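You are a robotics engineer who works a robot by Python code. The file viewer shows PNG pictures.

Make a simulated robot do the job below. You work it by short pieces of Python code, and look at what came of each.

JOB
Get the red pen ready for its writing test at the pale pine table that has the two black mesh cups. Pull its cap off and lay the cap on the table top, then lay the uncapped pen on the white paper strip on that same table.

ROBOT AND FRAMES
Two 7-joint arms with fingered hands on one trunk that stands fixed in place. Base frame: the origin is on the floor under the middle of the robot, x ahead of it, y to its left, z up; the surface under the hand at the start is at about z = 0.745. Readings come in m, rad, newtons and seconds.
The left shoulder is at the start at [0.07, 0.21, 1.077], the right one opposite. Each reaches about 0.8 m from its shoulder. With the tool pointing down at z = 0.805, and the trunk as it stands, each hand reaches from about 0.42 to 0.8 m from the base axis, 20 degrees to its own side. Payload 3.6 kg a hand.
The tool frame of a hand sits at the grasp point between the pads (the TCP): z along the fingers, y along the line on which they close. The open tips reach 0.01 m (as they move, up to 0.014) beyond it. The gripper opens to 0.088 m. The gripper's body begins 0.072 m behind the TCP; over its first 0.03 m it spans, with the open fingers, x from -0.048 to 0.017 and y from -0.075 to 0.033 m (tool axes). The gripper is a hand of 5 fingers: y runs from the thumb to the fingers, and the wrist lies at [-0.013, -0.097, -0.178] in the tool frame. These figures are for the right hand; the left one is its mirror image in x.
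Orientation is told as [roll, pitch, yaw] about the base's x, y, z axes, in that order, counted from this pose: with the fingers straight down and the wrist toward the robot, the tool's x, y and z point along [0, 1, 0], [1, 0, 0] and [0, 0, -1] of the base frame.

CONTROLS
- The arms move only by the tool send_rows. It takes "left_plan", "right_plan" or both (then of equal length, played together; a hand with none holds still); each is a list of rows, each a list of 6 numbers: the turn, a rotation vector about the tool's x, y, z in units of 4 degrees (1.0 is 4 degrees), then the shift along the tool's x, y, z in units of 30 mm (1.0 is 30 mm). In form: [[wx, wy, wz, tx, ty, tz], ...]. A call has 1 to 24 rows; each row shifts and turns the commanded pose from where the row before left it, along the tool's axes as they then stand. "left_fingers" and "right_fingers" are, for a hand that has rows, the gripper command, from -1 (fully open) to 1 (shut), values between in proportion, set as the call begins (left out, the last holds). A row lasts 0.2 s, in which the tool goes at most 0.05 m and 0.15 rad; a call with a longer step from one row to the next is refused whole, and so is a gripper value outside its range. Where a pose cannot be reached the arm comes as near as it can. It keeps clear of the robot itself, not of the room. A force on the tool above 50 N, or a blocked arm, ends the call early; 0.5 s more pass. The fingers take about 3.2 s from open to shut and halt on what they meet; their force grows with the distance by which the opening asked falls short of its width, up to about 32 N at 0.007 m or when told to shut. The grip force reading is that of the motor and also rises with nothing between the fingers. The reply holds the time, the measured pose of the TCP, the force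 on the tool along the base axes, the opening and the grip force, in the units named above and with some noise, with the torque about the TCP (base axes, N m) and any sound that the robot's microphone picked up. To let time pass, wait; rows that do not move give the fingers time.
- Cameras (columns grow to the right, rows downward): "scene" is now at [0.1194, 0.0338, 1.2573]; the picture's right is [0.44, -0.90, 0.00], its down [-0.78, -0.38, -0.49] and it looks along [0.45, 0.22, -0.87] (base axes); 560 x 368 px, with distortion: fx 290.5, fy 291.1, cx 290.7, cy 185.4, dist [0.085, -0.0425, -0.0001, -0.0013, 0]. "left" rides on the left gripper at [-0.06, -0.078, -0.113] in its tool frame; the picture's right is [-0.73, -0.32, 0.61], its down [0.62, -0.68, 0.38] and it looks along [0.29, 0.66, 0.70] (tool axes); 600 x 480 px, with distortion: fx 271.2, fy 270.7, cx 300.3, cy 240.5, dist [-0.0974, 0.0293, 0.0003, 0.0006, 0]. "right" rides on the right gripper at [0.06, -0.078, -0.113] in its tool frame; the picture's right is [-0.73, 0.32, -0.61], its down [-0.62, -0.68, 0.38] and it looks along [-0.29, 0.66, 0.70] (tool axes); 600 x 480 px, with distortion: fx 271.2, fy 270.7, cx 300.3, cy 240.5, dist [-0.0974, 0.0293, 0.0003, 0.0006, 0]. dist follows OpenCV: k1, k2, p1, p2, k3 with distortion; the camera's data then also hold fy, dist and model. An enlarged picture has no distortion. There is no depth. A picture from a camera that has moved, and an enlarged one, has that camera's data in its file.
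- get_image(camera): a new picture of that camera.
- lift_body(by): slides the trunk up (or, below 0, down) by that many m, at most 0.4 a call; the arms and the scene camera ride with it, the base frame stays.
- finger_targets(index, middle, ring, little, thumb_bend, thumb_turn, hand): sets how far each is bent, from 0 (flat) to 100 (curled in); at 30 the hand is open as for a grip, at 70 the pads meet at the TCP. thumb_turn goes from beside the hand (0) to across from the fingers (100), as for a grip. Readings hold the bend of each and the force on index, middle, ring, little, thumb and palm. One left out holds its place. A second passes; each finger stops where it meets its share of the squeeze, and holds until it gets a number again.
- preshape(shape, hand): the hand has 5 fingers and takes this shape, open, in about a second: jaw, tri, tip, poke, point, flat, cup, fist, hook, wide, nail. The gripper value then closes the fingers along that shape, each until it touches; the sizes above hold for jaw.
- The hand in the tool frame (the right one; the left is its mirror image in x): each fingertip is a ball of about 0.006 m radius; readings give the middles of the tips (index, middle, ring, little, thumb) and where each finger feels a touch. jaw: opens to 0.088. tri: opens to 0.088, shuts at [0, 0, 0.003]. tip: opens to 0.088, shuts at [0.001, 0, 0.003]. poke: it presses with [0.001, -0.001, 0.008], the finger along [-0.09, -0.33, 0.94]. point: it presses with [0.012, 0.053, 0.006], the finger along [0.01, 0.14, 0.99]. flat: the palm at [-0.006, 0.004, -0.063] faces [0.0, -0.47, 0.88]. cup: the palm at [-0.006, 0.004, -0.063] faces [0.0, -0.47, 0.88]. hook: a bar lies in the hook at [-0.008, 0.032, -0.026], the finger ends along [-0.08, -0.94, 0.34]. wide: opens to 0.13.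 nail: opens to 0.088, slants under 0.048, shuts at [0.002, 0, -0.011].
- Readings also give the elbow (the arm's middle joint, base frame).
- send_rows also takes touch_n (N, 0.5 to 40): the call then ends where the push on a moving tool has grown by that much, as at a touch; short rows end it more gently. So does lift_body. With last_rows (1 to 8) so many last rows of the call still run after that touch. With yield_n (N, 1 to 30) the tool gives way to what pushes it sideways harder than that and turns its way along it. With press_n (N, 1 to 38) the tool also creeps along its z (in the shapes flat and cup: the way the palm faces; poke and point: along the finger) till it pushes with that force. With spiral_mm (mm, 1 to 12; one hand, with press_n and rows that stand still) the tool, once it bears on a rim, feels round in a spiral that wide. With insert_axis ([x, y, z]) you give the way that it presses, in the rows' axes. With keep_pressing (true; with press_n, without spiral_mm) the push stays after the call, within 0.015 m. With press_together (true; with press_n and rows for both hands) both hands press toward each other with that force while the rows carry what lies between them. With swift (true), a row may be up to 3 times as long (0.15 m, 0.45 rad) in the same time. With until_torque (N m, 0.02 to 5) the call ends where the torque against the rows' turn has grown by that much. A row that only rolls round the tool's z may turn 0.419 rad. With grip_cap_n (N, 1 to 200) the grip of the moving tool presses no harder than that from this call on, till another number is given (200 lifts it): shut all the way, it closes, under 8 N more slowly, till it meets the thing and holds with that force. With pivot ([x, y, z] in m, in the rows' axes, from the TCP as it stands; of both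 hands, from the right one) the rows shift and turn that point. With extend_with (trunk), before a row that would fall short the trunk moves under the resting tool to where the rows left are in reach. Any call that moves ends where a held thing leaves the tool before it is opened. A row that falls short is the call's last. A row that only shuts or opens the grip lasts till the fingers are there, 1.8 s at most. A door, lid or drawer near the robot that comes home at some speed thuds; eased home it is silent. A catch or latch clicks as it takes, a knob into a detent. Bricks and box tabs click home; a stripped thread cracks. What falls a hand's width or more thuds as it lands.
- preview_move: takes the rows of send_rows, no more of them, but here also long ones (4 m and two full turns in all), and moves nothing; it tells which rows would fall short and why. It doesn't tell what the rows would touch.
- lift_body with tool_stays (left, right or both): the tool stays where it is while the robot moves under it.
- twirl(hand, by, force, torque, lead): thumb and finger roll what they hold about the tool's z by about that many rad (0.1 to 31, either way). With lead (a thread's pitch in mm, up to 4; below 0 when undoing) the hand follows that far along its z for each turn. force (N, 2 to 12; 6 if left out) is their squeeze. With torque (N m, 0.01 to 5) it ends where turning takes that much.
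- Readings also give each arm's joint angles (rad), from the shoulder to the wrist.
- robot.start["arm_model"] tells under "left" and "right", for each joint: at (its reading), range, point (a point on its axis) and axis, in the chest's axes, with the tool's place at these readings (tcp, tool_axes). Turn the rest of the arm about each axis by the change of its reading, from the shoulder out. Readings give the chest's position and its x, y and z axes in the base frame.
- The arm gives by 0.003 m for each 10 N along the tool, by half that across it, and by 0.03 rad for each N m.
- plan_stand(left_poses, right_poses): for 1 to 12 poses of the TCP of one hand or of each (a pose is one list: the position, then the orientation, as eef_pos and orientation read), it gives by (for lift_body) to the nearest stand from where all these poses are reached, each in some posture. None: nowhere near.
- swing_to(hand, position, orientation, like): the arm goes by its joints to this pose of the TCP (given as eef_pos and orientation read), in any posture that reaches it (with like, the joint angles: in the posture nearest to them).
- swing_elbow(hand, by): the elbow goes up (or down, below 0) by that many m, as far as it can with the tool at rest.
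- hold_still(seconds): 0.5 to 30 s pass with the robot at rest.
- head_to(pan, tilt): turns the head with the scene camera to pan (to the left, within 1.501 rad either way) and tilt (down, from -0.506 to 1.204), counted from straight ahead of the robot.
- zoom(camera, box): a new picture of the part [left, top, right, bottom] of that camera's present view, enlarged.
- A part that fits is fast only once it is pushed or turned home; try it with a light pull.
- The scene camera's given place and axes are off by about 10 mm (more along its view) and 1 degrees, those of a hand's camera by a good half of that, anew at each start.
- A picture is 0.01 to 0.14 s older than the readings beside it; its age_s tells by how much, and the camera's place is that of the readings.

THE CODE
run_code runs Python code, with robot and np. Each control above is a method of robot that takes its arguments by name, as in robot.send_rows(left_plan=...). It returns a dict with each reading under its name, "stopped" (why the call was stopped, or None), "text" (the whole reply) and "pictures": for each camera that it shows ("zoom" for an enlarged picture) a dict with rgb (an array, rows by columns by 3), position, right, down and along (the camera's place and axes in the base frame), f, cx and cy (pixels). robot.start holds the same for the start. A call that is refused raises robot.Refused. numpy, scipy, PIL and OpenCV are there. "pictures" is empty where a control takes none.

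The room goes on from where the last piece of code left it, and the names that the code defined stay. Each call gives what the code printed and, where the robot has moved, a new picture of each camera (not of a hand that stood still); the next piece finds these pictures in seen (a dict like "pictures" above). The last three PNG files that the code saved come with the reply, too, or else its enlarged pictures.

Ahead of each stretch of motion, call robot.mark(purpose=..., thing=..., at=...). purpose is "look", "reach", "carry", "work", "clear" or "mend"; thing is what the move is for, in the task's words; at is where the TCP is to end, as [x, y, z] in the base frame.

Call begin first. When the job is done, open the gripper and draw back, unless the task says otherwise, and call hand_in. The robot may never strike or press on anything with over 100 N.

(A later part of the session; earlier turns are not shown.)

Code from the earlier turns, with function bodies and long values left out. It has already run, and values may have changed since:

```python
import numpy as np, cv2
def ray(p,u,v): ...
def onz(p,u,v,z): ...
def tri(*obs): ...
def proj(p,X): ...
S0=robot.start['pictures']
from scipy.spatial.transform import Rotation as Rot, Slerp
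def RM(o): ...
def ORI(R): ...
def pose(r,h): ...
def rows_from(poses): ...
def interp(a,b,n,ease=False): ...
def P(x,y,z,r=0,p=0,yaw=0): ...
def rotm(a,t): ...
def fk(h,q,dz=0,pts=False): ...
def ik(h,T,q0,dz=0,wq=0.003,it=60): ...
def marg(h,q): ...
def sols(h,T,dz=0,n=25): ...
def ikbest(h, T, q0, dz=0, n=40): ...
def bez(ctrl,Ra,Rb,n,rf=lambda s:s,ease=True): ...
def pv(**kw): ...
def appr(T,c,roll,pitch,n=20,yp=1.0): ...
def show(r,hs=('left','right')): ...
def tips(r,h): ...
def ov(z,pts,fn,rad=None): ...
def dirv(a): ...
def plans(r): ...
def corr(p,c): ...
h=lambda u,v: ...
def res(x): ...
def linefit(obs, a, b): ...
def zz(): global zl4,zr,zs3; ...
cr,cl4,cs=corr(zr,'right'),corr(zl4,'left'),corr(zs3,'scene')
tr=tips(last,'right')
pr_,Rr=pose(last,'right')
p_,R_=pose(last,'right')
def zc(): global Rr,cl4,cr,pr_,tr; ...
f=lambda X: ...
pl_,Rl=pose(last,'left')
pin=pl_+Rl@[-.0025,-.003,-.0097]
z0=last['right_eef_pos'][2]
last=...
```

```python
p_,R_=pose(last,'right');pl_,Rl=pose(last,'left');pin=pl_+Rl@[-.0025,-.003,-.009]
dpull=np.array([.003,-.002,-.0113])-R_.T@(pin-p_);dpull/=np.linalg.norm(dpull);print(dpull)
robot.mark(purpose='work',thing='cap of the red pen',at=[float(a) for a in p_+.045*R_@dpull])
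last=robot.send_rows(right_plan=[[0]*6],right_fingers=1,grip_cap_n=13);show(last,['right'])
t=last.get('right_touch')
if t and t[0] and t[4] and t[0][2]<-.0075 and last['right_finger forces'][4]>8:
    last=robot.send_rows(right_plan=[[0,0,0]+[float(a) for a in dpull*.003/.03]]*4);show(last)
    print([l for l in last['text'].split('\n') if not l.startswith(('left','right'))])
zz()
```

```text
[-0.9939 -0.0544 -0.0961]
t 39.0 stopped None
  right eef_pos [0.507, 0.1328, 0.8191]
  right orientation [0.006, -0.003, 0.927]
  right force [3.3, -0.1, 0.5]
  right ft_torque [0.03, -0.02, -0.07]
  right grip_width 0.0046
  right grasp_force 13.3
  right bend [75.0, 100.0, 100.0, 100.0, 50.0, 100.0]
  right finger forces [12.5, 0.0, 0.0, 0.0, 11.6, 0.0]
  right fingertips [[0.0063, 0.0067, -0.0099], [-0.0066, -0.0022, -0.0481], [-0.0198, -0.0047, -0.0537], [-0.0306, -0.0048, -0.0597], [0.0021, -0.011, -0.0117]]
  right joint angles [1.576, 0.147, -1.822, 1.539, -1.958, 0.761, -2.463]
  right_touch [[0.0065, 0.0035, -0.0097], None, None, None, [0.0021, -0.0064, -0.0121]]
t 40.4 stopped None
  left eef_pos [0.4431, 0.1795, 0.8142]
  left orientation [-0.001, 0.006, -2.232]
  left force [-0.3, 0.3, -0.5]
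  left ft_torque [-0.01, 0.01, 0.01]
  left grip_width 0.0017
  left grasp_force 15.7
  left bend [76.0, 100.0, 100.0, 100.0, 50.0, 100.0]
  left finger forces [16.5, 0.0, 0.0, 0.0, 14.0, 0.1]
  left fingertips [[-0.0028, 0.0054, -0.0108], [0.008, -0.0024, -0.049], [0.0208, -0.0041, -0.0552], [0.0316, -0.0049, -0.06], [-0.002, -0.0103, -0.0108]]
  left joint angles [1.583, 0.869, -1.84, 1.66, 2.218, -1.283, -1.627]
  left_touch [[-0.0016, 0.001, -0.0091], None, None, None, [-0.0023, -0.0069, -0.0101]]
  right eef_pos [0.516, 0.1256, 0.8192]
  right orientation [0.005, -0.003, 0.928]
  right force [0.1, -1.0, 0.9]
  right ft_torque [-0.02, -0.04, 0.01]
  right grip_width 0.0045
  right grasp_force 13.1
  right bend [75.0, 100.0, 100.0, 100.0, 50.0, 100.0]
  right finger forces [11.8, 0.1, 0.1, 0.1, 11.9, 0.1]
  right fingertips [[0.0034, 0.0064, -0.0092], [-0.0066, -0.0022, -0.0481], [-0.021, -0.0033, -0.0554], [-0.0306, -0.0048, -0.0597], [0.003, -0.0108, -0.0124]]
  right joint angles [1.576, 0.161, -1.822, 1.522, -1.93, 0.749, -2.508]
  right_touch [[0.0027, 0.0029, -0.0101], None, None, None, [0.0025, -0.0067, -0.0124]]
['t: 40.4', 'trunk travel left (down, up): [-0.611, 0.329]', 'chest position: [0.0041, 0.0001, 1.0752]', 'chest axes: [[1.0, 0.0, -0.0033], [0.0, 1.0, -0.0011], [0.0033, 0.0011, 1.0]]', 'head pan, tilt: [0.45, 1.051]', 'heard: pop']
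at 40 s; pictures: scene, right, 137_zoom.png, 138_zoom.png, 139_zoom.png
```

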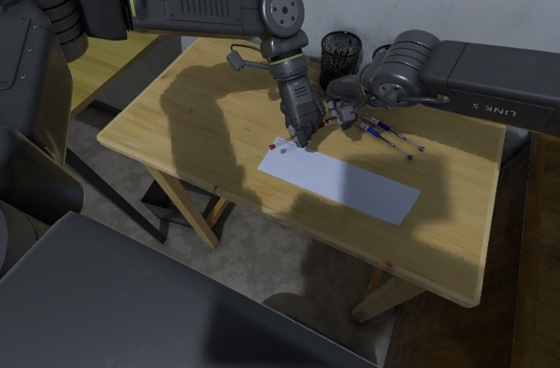

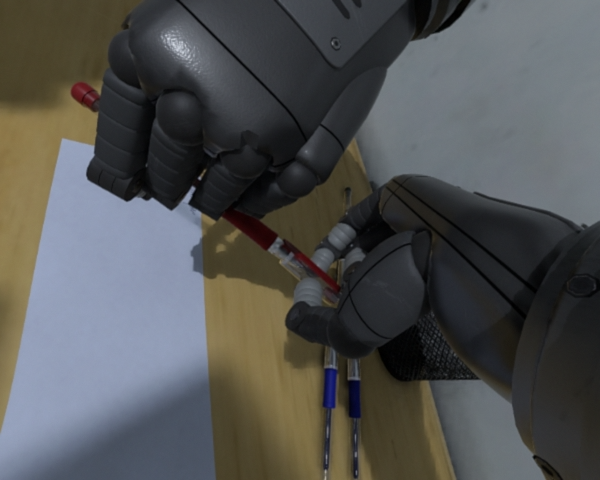

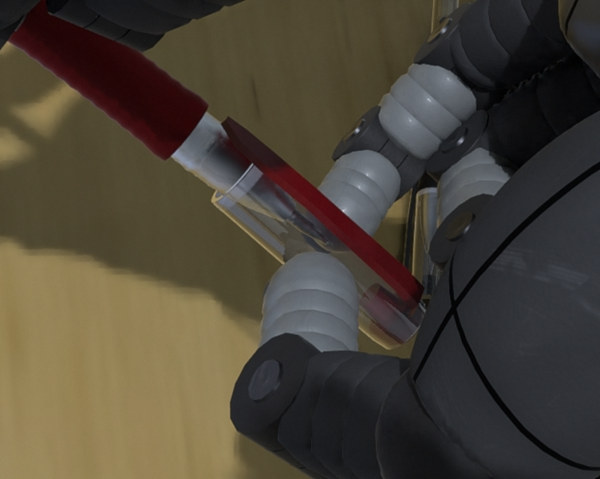

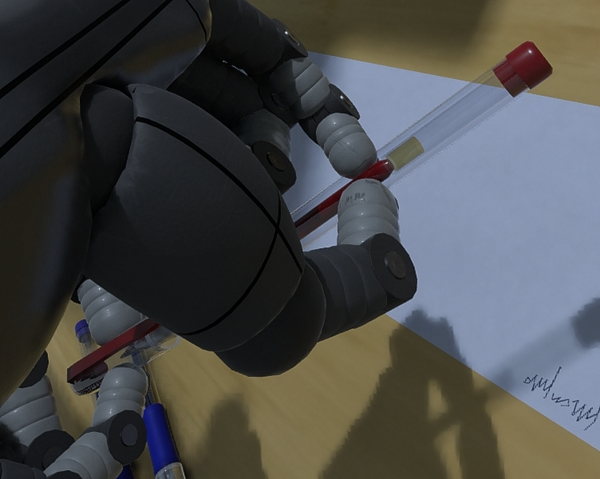

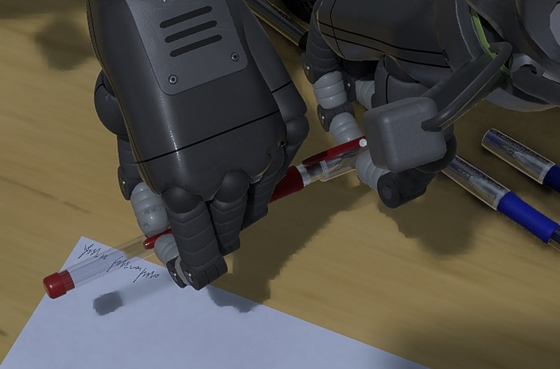

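```python
dp=np.array([-1,-.02,-.07]);dp/=np.linalg.norm(dp)
last=robot.send_rows(right_plan=[[0,0,0]+[float(a) for a in dp*s/.03] for s in (.003,.005,.007,.007,.006)],grip_cap_n=7);show(last)
print([l for l in last['text'].split('\n') if 'heard' in l])
cr=corr(robot.zoom(camera='right',box=[200,190,380,334])['pictures']['zoom'],'right')
cl4=corr(robot.zoom(camera='left',box=[120,205,400,429])['pictures']['zoom'],'left')
cs=corr(robot.zoom(camera='scene',box=[260,85,380,165])['pictures']['zoom'],'scene')
for z,n in ((cr,'a.png'),(cl4,'b.png'),(cs,'c.png')): ov(z,[],n)
c0=corr(S0['scene'],'scene')
for u in [(355,120),(412,158),(364,115),(423,150),(346,110)]: print(onz(c0,*u,.75))
```

```text
t 41.9 stopped None
  left eef_pos [0.4431, 0.1794, 0.8142]
  left orientation [-0.001, 0.006, -2.232]
  left force [1.9, -0.8, 0.9]
  left ft_torque [-0.03, 0.02, 0.03]
  left grip_width 0.0017
  left grasp_force 16.2
  left bend [75.0, 100.0, 100.0, 100.0, 50.0, 100.0]
  left finger forces [16.5, 0.0, 0.0, 0.0, 14.6, 0.1]
  left fingertips [[-0.0028, 0.0054, -0.0108], [0.008, -0.0024, -0.049], [0.0208, -0.0041, -0.0552], [0.0316, -0.0049, -0.06], [-0.002, -0.0103, -0.0108]]
  left joint angles [1.583, 0.869, -1.84, 1.66, 2.218, -1.283, -1.627]
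  left_touch [[-0.0031, 0.0006, -0.0088], None, None, None, [-0.0025, -0.0069, -0.0097]]
  right eef_pos [0.5387, 0.1083, 0.8217]
  right orientation [0.005, -0.003, 0.93]
  right force [-0.7, 0.2, -0.5]
  right ft_torque [-0.01, 0.0, 0.0]
  right grip_width 0.0042
  right grasp_force 7.3
  right bend [75.0, 100.0, 100.0, 100.0, 50.0, 100.0]
  right finger forces [6.5, 0.0, 0.0, 0.0, 6.7, 0.0]
  right fingertips [[0.0042, 0.0067, -0.0101], [-0.0066, -0.0022, -0.0481], [-0.021, -0.0033, -0.0554], [-0.0306, -0.0048, -0.0597], [0.0031, -0.011, -0.0123]]
  right joint angles [1.574, 0.19, -1.815, 1.473, -1.855, 0.73, -2.623]
  right_touch [[0.0033, 0.003, -0.0099], None, None, None, [0.003, -0.0078, -0.0111]]
[]
[0.6022 0.1071 0.75  ]
[ 0.553 -0.035  0.75 ]
[0.6252 0.0937 0.75  ]
[ 0.5831 -0.0503  0.75  ]
[0.6223 0.1365 0.75  ]
at 42 s; pictures: scene, right, a.png, b.png, c.png
```

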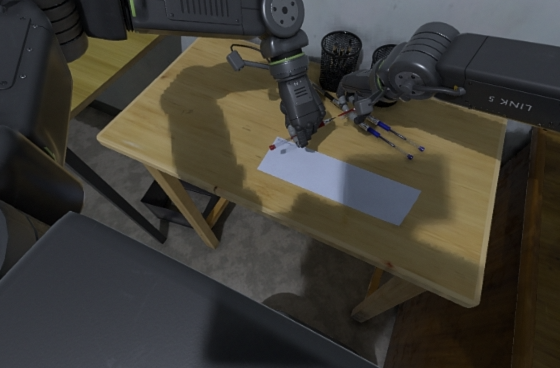

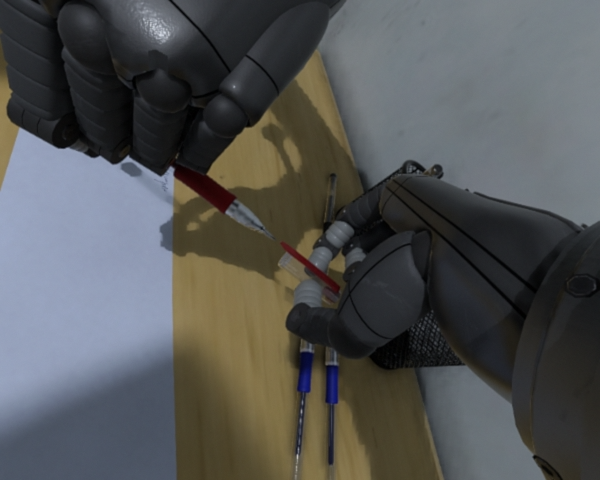

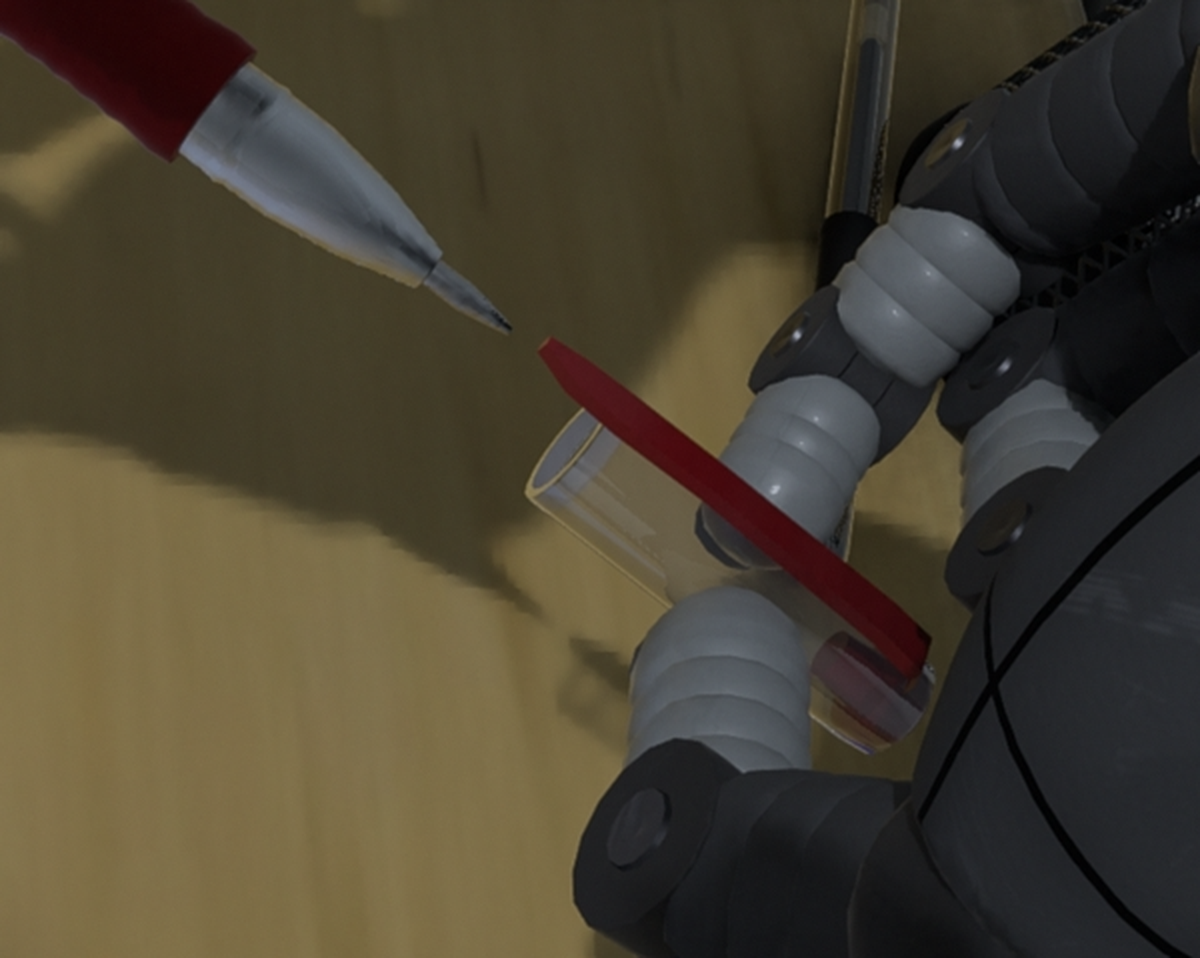

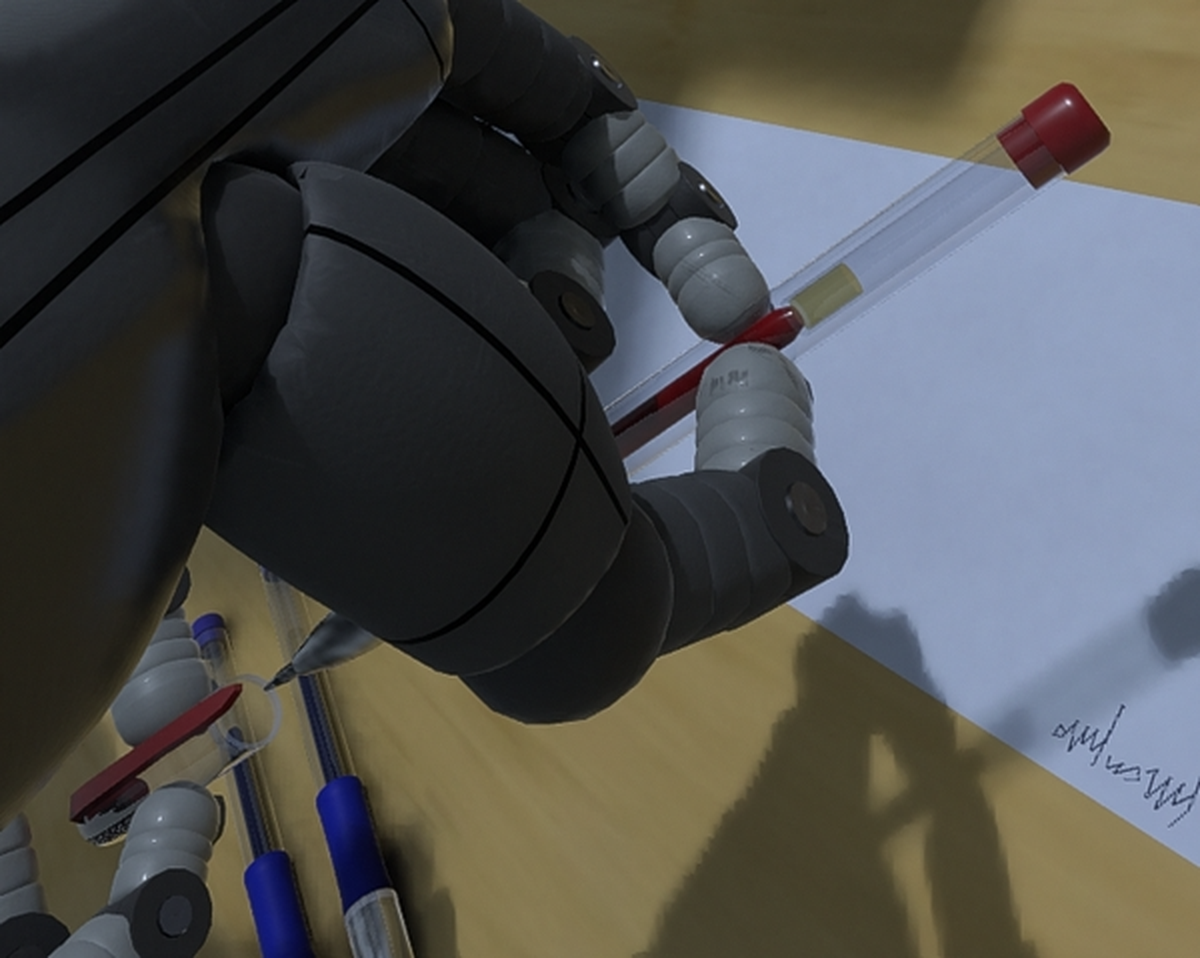

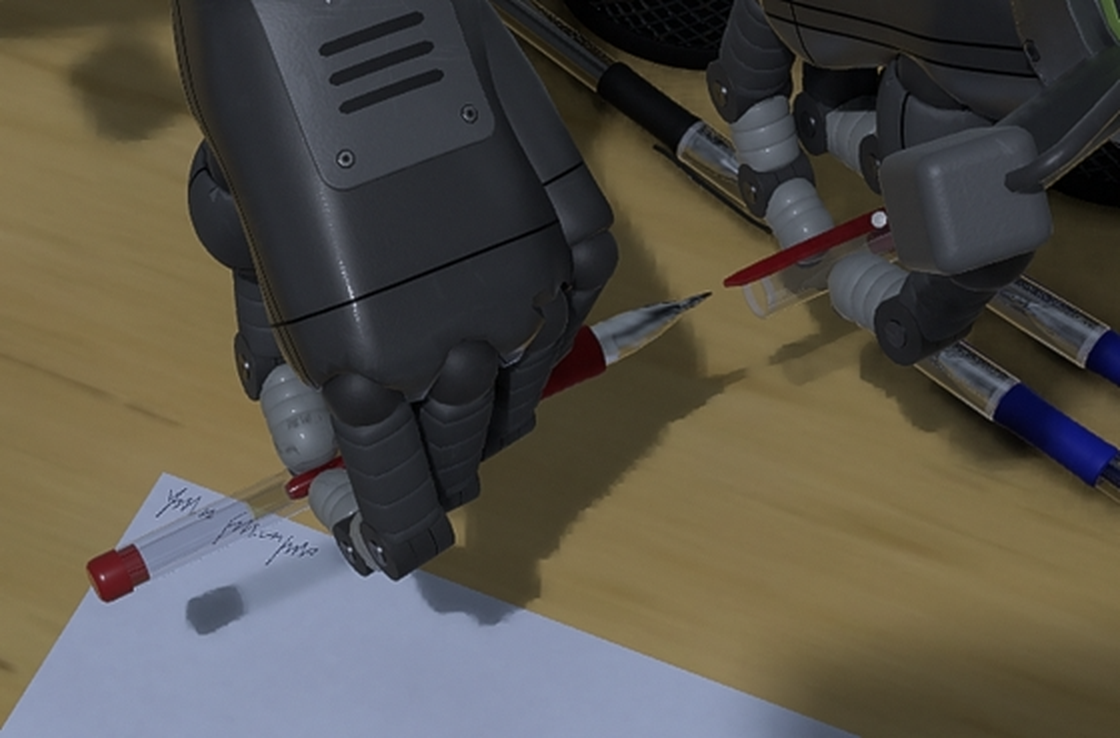

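```python
pr_,Rr=pose(last,'right');pl_,Rl=pose(last,'left')
nib=tri((cr,*h(512,331)),(cl4,*h(265,688)),(cs,*h(711,293)));tail=tri((cl4,*h(1089,107)),(cs,*h(97,580)))
mo=tri((cr,*h(565,447)),(cl4,*h(246,714)),(cs,*h(755,296)));en=tri((cr,*h(903,712)),(cl4,*h(100,822)))
nibL=Rl.T@(nib[0]-pl_);tailL=Rl.T@(tail[0]-pl_);print(nibL,tailL,nib[1])
print(Rr.T@(mo[0]-pr_),Rr.T@(en[0]-pr_),mo[1],en[1])
dL=nibL-tailL;tilt=np.arctan2(-dL[2],dL[0]);yawL=np.arctan2(dL[1],dL[0]);print(np.degrees([tilt,yawL]))
RLp=RM([0,0,np.radians(-6)])@Rot.from_euler('y',-tilt).as_matrix();print('pen dir',RLp@dL/np.linalg.norm(dL))
RRp=RM([0,0,np.radians(53)])@Rot.from_euler('y',np.radians(3)).as_matrix()
TLh=(np.array([.442,.185,.805]),RLp);TRp=(np.array([.541,.110,.748]),RRp)
pl=bez([pl_,TLh[0]],Rl,RLp,20)
rw=np.array(rows_from(pl));print(np.radians(4*np.linalg.norm(rw[:,:3],axis=1).max()))
pr=bez([pr_,[.545,.105,.80],TRp[0]],Rr,RRp,12);pr+= [TRp]*(len(pl)-len(pr))
TLd=(np.array([.442,.12,.739]),RLp)
print(pv(left_plan=rows_from(pl+[TLh,TLh,TLh,TLd]),right_plan=rows_from(pr+[(TRp[0]-[0,0,.01],RRp),(TRp[0]+[0,0,.05],RRp),P(.50,-.13,.88,0,0,30),P(.50,-.13,.88,0,0,30)])))
```

```text
[ 0.084  -0.0032 -0.0217] [-0.0538 -0.0028 -0.0062] [np.float64(0.001), np.float64(0.0006), np.float64(0.0007)]
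[ 0.0251 -0.0006 -0.0101] [-0.0102 -0.0008 -0.0129] [np.float64(0.0015), np.float64(0.0013), np.float64(0.0009)] [np.float64(0.0012), np.float64(0.0012)]
[ 6.3938 -0.1502]
pen dir [0.1019 0.9948 0.    ]
0.14251575993401674
every row is in reach
at 42 s; pictures: scene
```

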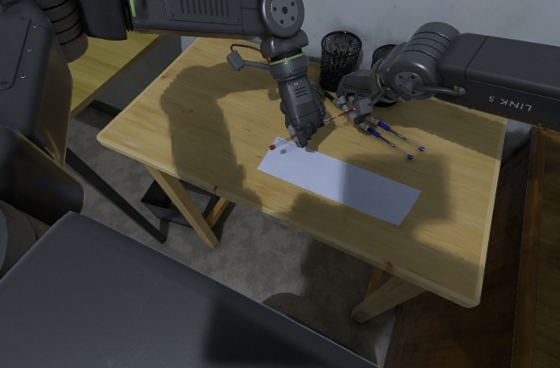

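```python
RLp=RM([0,0,np.radians(-3)])@Rot.from_euler('y',-np.radians(5.5)).as_matrix()
TLh=(np.array([.443,.185,.805]),RLp);TRp=(np.array([.541,.110,.748]),RRp)
pl=bez([pl_,TLh[0]],Rl,RLp,20)
pr=bez([pr_,[.546,.104,.80],TRp[0]],Rr,RRp,20)
robot.mark(purpose='carry',thing='cap of the red pen',at=[.541,.110,.741])
last=robot.send_rows(left_plan=rows_from(pl),right_plan=rows_from(pr));show(last)
if last['stopped'] is None and last['right_finger forces'][4]>3:
    p_,R_=pose(last,'right')
    last=robot.send_rows(right_plan=[[0,0,0]+[float(a) for a in R_.T@[0,0,-.0012]/.03]]*10,touch_n=1.5);show(last,['right'])
z=robot.zoom(camera='right',box=[220,205,390,341])
```

```text
t 46.5 stopped None
  left eef_pos [0.4415, 0.1858, 0.8046]
  left orientation [-0.101, -0.001, -0.056]
  left force [-0.6, 0.8, 0.3]
  left ft_torque [0.0, -0.01, 0.0]
  left grip_width 0.0018
  left grasp_force 16.3
  left bend [75.0, 100.0, 100.0, 100.0, 50.0, 100.0]
  left finger forces [16.5, 0.0, 0.0, 0.1, 14.2, 0.1]
  left fingertips [[-0.0027, 0.0048, -0.0094], [0.008, -0.0024, -0.049], [0.0208, -0.0041, -0.0552], [0.0316, -0.0049, -0.06], [-0.002, -0.0103, -0.0108]]
  left joint angles [1.569, 1.127, -1.943, 2.332, 0.649, -1.047, 1.482]
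  left_touch [[-0.0023, 0.0009, -0.0094], None, None, None, [-0.0024, -0.0068, -0.0098]]
  right eef_pos [0.5398, 0.1104, 0.7475]
  right orientation [0.043, -0.002, 0.921]
  right force [-0.1, -0.2, -0.4]
  right ft_torque [0.0, -0.01, -0.01]
  right grip_width 0.0045
  right grasp_force 7.2
  right bend [75.0, 100.0, 100.0, 100.0, 50.0, 100.0]
  right finger forces [6.4, 0.0, 0.0, 0.0, 6.3, 0.1]
  right fingertips [[0.0042, 0.0067, -0.0101], [-0.0066, -0.0022, -0.0481], [-0.021, -0.0033, -0.0554], [-0.0306, -0.0048, -0.0597], [0.0015, -0.0123, -0.0126]]
  right joint angles [1.424, 0.147, -1.861, 1.332, -1.899, 0.614, -2.669]
  right_touch [[0.0037, 0.0031, -0.01], None, None, None, [0.0024, -0.0071, -0.0112]]
t 48.6 stopped stopped in row 8 (right hand): the force on the tool changed by as much as was asked; the commanded pose now lies on the row's line, as far along as the tool got
  right eef_pos [0.5414, 0.1106, 0.7413]
  right orientation [0.043, -0.002, 0.921]
  right force [-0.2, -0.7, 1.2]
  right ft_torque [0.0, 0.02, -0.01]
  right grip_width 0.0049
  right grasp_force 6.9
  right bend [75.0, 100.0, 100.0, 100.0, 50.0, 100.0]
  right finger forces [6.9, 0.1, 0.0, 0.1, 6.6, 0.0]
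  right fingertips [[0.0043, 0.0063, -0.01], [-0.0066, -0.0022, -0.0481], [-0.021, -0.0033, -0.0554], [-0.0306, -0.0048, -0.0597], [0.0015, -0.0123, -0.0126]]
  right joint angles [1.41, 0.14, -1.864, 1.311, -1.897, 0.602, -2.681]
  right_touch [[0.0043, 0.0032, -0.0093], None, None, None, [0.0028, -0.0073, -0.0114]]
at 49 s; pictures: scene, right, left, 150_zoom.png
```

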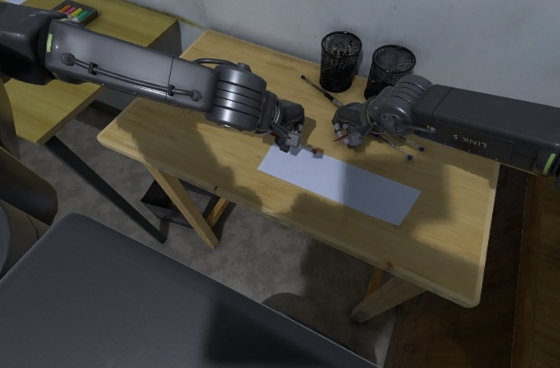

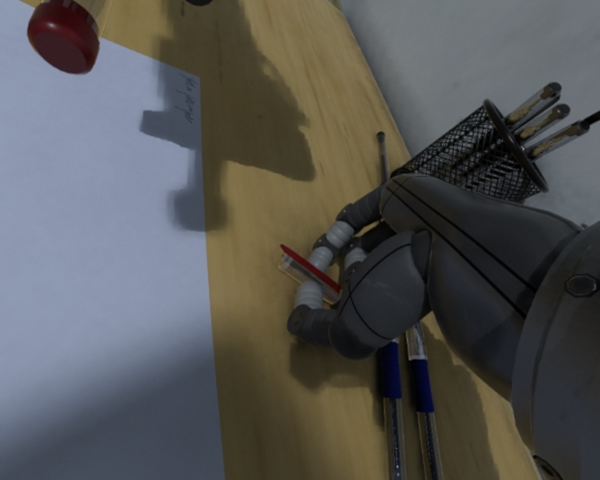

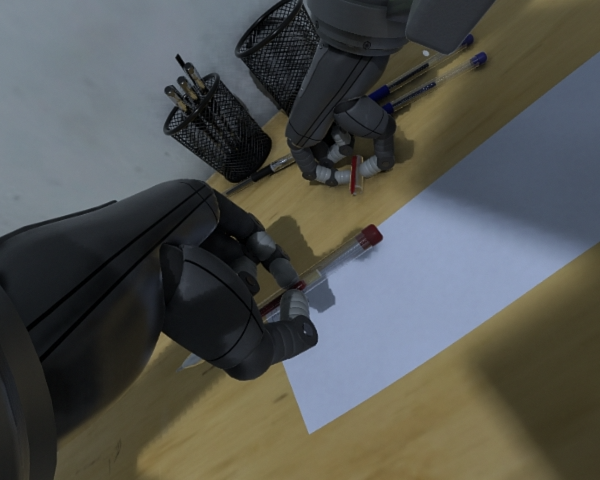

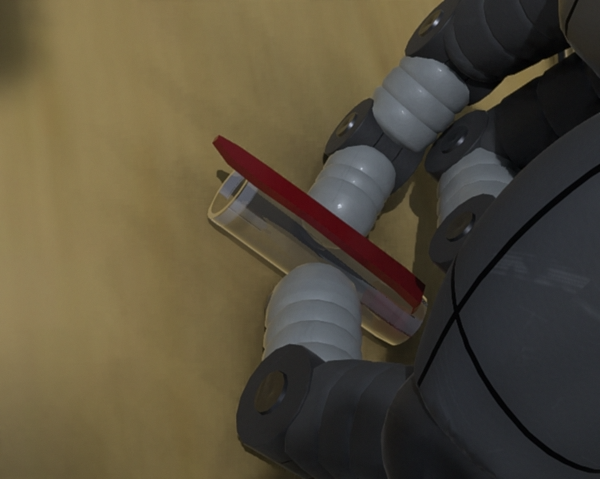

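```python
robot.mark(purpose='clear',thing='cap of the red pen',at=[.50,-.14,.89])
p_,R_=pose(last,'right')
up=lambda s:[0,0,0]+[float(a) for a in R_.T@[0,0,s]/.03]
last=robot.send_rows(right_plan=[[0]*6]*4+[up(.004),up(.008),up(.014)],right_fingers=0.35);show(last,['right'])
print([l for l in last['text'].split('\n') if 'heard' in l])
z=robot.zoom(camera='right',box=[190,215,390,375]);z=robot.zoom(camera='left',box=[280,100,430,220])
```

```text
t 51.4 stopped None
  right eef_pos [0.5413, 0.1117, 0.7676]
  right orientation [0.043, -0.002, 0.919]
  right force [0.2, -0.1, 0.5]
  right ft_torque [0.02, -0.02, 0.0]
  right grip_width 0.0303
  right grasp_force 0.0
  right bend [67.0, 93.0, 95.0, 96.0, 47.0, 100.0]
  right finger forces [0.0, 0.0, 0.1, 0.0, 0.0, 0.1]
  right fingertips [[0.0007, 0.0213, -0.0108], [-0.0071, -0.0029, -0.0401], [-0.0224, -0.0061, -0.0467], [-0.0297, -0.007, -0.0522], [0.0014, -0.0222, -0.0108]]
  right joint angles [1.463, 0.159, -1.841, 1.363, -1.873, 0.646, -2.667]
[]
at 51 s; pictures: scene, right, 153_zoom.png, 154_zoom.png
```

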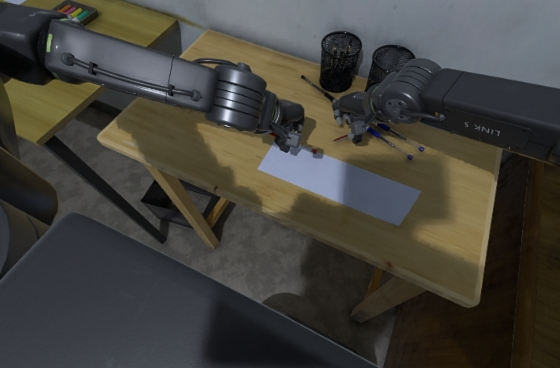

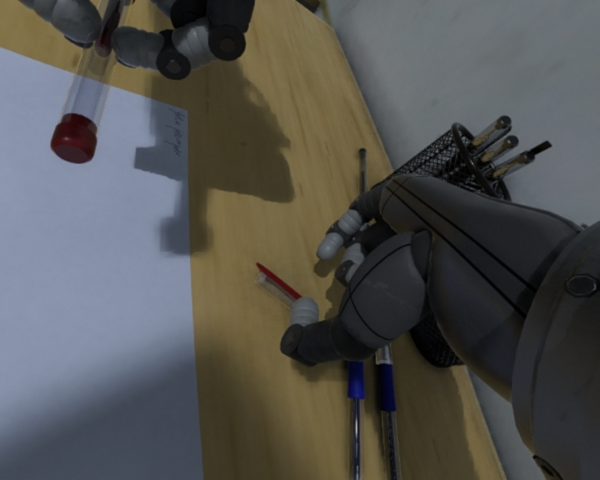

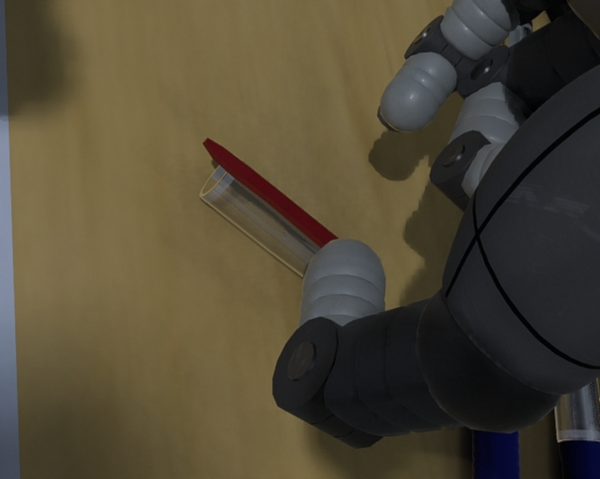

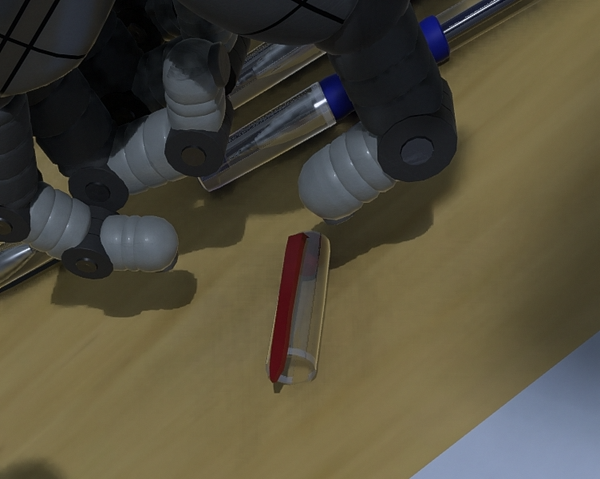

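```python
pr_,Rr=pose(last,'right');pl_,Rl=pose(last,'left')
TRe=P(.53,-.11,.90,0,0,30);TLd=(np.array([.444,.105,.748]),RLp)
pr=bez([pr_,[.54,.07,.86],TRe[0]],Rr,TRe[1],11);pr+=[TRe]*2
pl=[(pl_,Rl)]*3+bez([pl_,[.444,.11,.80],TLd[0]],Rl,RLp,10)
msg=pv(left_plan=rows_from(pl),right_plan=rows_from(pr));print(msg)
if 'every row' in msg and 'short' not in msg:
    robot.mark(purpose='carry',thing='uncapped red pen',at=[.444,.105,.741])
    last=robot.send_rows(left_plan=rows_from(pl),right_plan=rows_from(pr),right_fingers=-1,grip_cap_n=7);show(last)
    if last['stopped'] is None and last['left_finger forces'][4]>3:
        p_,R_=pose(last,'left')
        last=robot.send_rows(left_plan=[[0,0,0]+[float(a) for a in R_.T@[0,0,-.0012]/.03]]*10,touch_n=1.5);show(last,['left'])
z=robot.zoom(camera='left',box=[160,200,400,392]);z=robot.zoom(camera='scene',box=[255,115,395,210])
```

```text
every row is in reach
t 55.4 stopped None
  left eef_pos [0.443, 0.1053, 0.7466]
  left orientation [-0.099, -0.001, -0.056]
  left force [0.7, -0.3, 0.3]
  left ft_torque [-0.01, -0.03, 0.03]
  left grip_width 0.0025
  left grasp_force 7.1
  left bend [76.0, 100.0, 100.0, 100.0, 50.0, 100.0]
  left finger forces [7.9, 0.0, 0.1, 0.0, 7.0, 0.1]
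  left fingertips [[-0.003, 0.0052, -0.0105], [0.008, -0.0024, -0.049], [0.0208, -0.0041, -0.0552], [0.0316, -0.0049, -0.06], [-0.0019, -0.0116, -0.0116]]
  left joint angles [1.391, 0.801, -1.936, 2.204, 0.468, -1.164, 1.721]
  left_touch [[-0.0021, 0.0012, -0.0096], None, None, None, [-0.002, -0.0066, -0.0099]]
  right eef_pos [0.5333, -0.1116, 0.8978]
  right orientation [0.009, 0.004, 0.53]
  right force [-0.4, -0.7, -0.9]
  right ft_torque [-0.02, 0.02, 0.01]
  right grip_width 0.0882
  right grasp_force 0.1
  right bend [30.0, 93.0, 95.0, 96.0, 30.0, 97.0]
  right finger forces [0.0, 0.0, 0.0, 0.0, 0.0, 0.0]
  right fingertips [[0.0, 0.0502, 0.0019], [-0.0071, -0.0029, -0.0401], [-0.0224, -0.0061, -0.0467], [-0.0297, -0.007, -0.0522], [0.0003, -0.0501, 0.0013]]
  right joint angles [1.777, 0.819, -1.819, 1.936, -1.885, 0.906, -2.407]
t 57.5 stopped stopped in row 8 (left hand): the force on the tool changed by as much as was asked; the commanded pose now lies on the row's line, as far along as the tool got
  left eef_pos [0.4441, 0.1056, 0.7411]
  left orientation [-0.099, -0.001, -0.056]
  left force [-0.5, -0.4, 1.0]
  left ft_torque [-0.01, -0.03, -0.01]
  left grip_width 0.0029
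  left grasp_force 7.2
  left bend [75.0, 100.0, 100.0, 100.0, 50.0, 100.0]
  left finger forces [7.9, 0.0, 0.0, 0.1, 6.8, 0.0]
  left fingertips [[-0.003, 0.0052, -0.0105], [0.008, -0.0024, -0.049], [0.0208, -0.0041, -0.0552], [0.0316, -0.0049, -0.06], [-0.0022, -0.0108, -0.0108]]
  left joint angles [1.375, 0.799, -1.936, 2.192, 0.452, -1.157, 1.723]
  left_touch [[-0.0021, 0.0008, -0.0089], None, None, None, [-0.0015, -0.0074, -0.0111]]
at 57 s; pictures: scene, right, left, 159_zoom.png, 160_zoom.png
```

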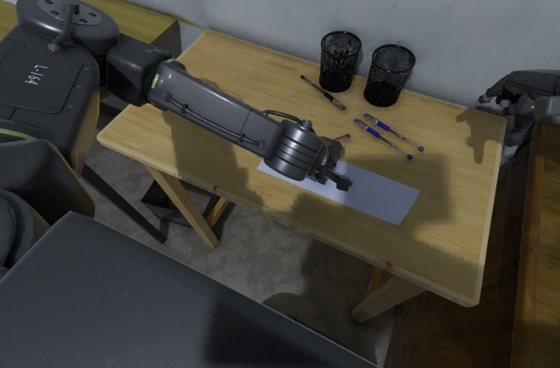

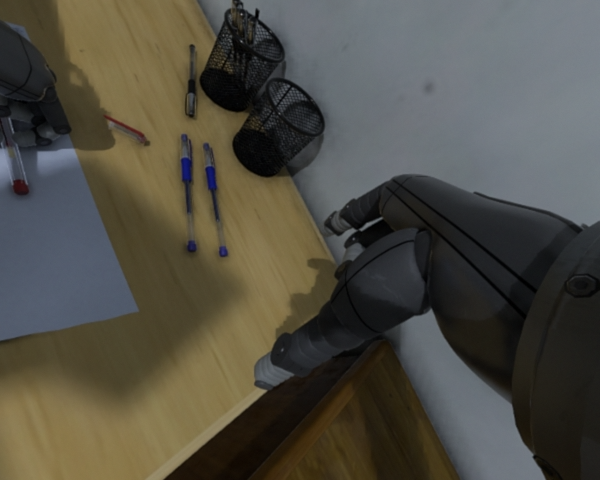

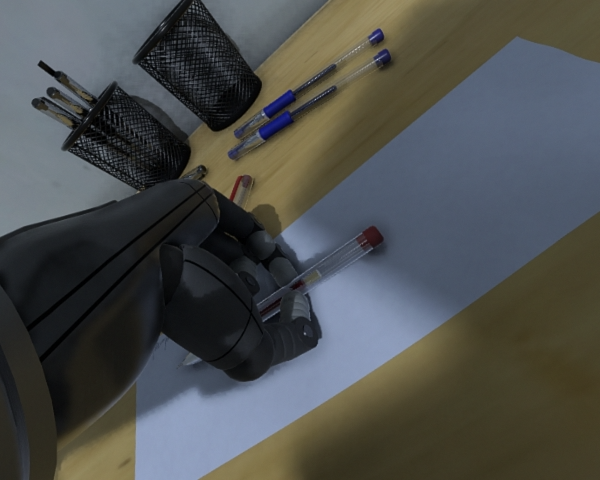

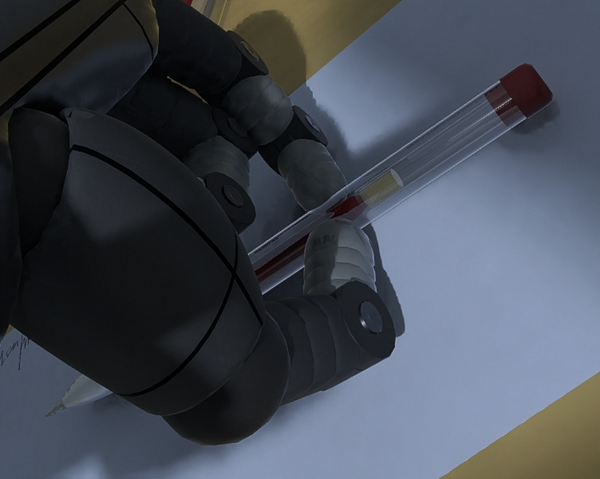

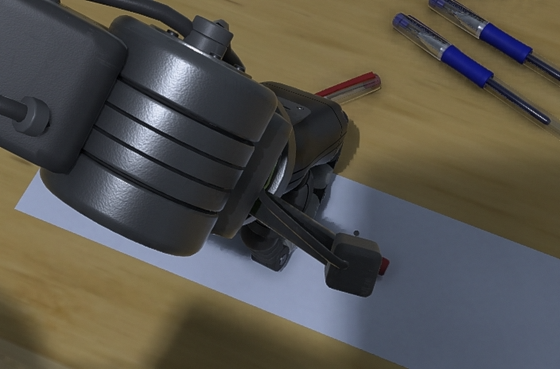

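```python
robot.mark(purpose='clear',thing='uncapped red pen',at=[.45,.33,.89])
p_,R_=pose(last,'left')
last=robot.send_rows(left_plan=[[0]*6]*4+[up(.004),up(.008),up(.014)],left_fingers=0.4);show(last,['left'])
print([l for l in last['text'].split('\n') if 'heard' in l])
z=robot.zoom(camera='left',box=[180,200,420,392]);z=robot.zoom(camera='right',box=[0,60,180,204])
```

```text
t 60.3 stopped None
  left eef_pos [0.4446, 0.1062, 0.7674]
  left orientation [-0.099, -0.001, -0.056]
  left force [-0.2, 0.4, -0.7]
  left ft_torque [-0.02, -0.01, -0.02]
  left grip_width 0.0265
  left grasp_force 0.0
  left bend [69.0, 93.0, 95.0, 96.0, 50.0, 100.0]
  left finger forces [0.1, 0.0, 0.0, 0.0, 0.1, 0.0]
  left fingertips [[-0.0014, 0.0188, -0.0103], [0.0071, -0.0032, -0.0402], [0.021, -0.0068, -0.0469], [0.0293, -0.0071, -0.0526], [-0.0027, -0.0194, -0.011]]
  left joint angles [1.426, 0.824, -1.901, 2.241, 0.527, -1.19, 1.689]
[]
at 60 s; pictures: scene, left, 163_zoom.png, 164_zoom.png
```

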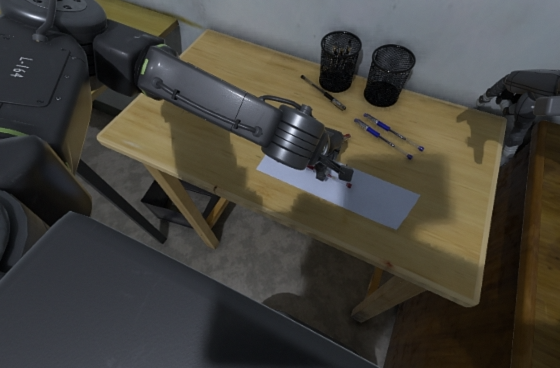

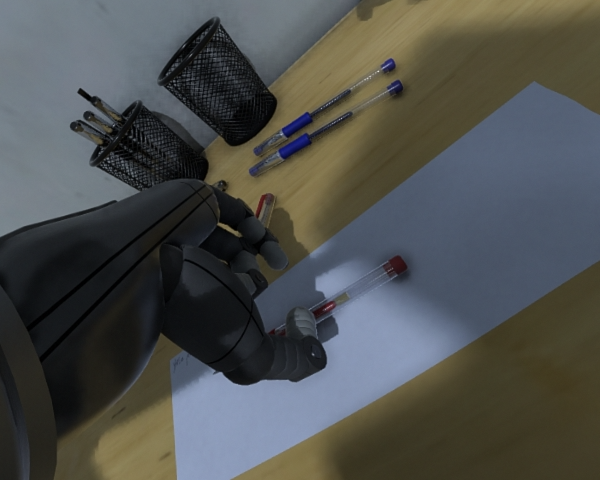

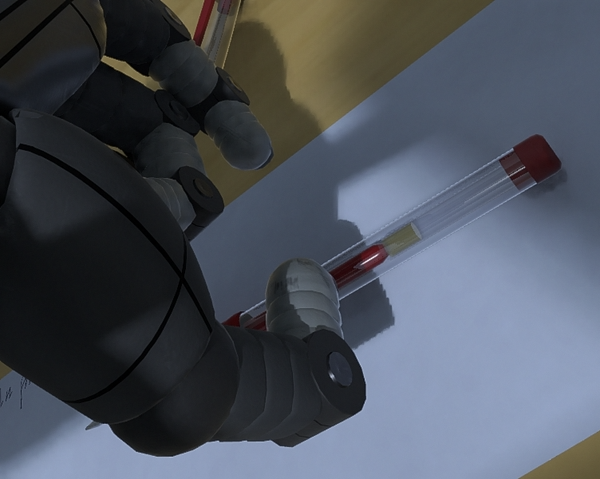

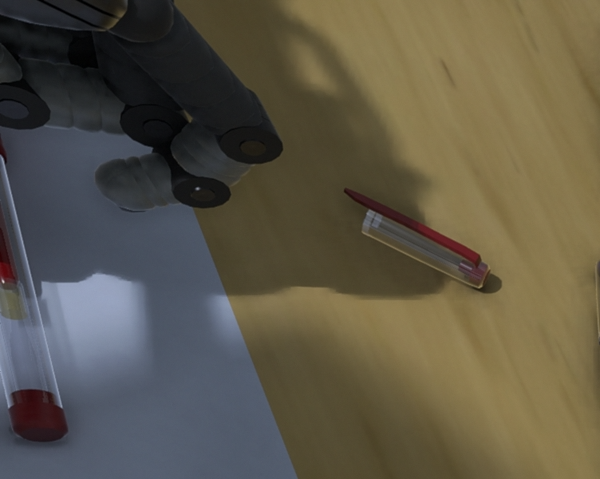

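```python
pl_,Rl=pose(last,'left');zprev=z['pictures']['zoom']
TLe=P(.47,.34,.89,0,0,0)
pl=bez([pl_,[.45,.14,.87],TLe[0]],Rl,TLe[1],11)
msg=pv(left_plan=rows_from(pl));print(msg)
if 'every row' in msg:
    robot.mark(purpose='clear',thing='uncapped red pen',at=[.47,.34,.89])
    last=robot.send_rows(left_plan=rows_from(pl),left_fingers=-1);show(last,['left'])
zf=robot.zoom(camera='scene',box=[240,95,440,240])['pictures']['zoom'];z=robot.zoom(camera='right',box=[0,60,180,204])
```

```text
every row is in reach
t 63.7 stopped None
  left eef_pos [0.4681, 0.3394, 0.8893]
  left orientation [-0.001, 0.002, 0.004]
  left force [0.1, 0.9, 0.4]
  left ft_torque [0.0, -0.01, 0.01]
  left grip_width 0.0828
  left grasp_force 0.1
  left bend [30.0, 93.0, 95.0, 96.0, 33.0, 97.0]
  left finger forces [0.0, 0.1, 0.0, 0.0, 0.0, 0.1]
  left fingertips [[-0.0013, 0.0485, 0.0027], [0.0071, -0.0032, -0.0402], [0.021, -0.0068, -0.0469], [0.0293, -0.0071, -0.0526], [0.0003, -0.0498, 0.001]]
  left joint angles [1.724, 1.48, -1.758, 2.171, 1.107, -1.058, 0.824]
at 64 s; pictures: scene, left, 168_zoom.png, 169_zoom.png
```

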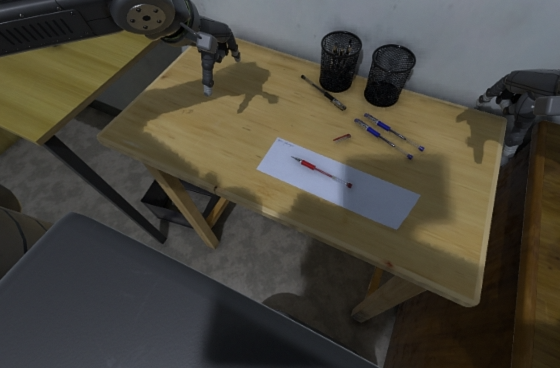

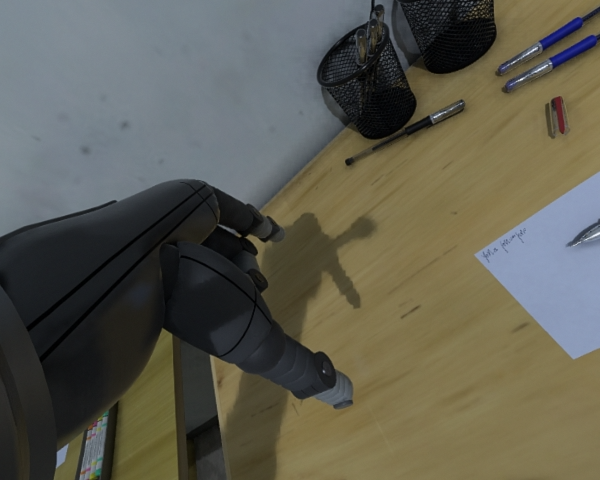

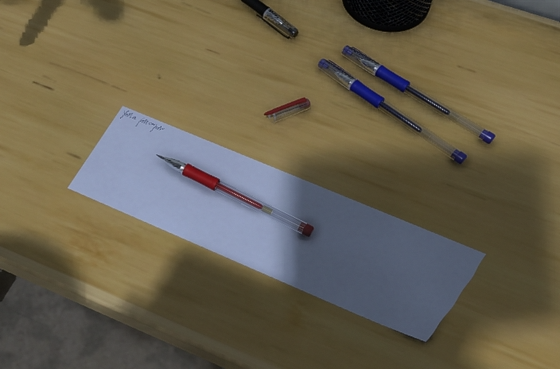

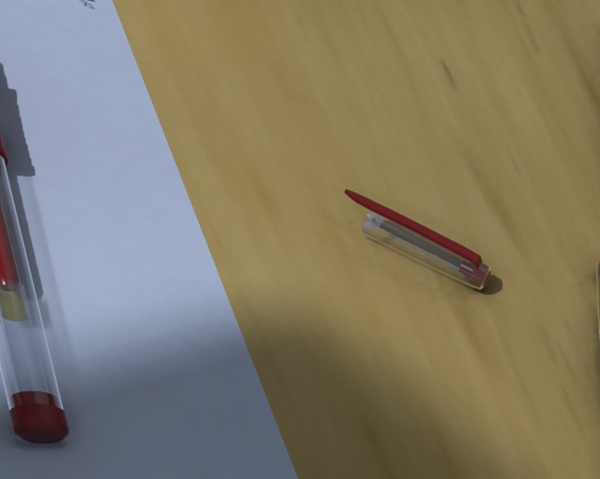

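Request:
hand_in()

```text
Handed in.
```

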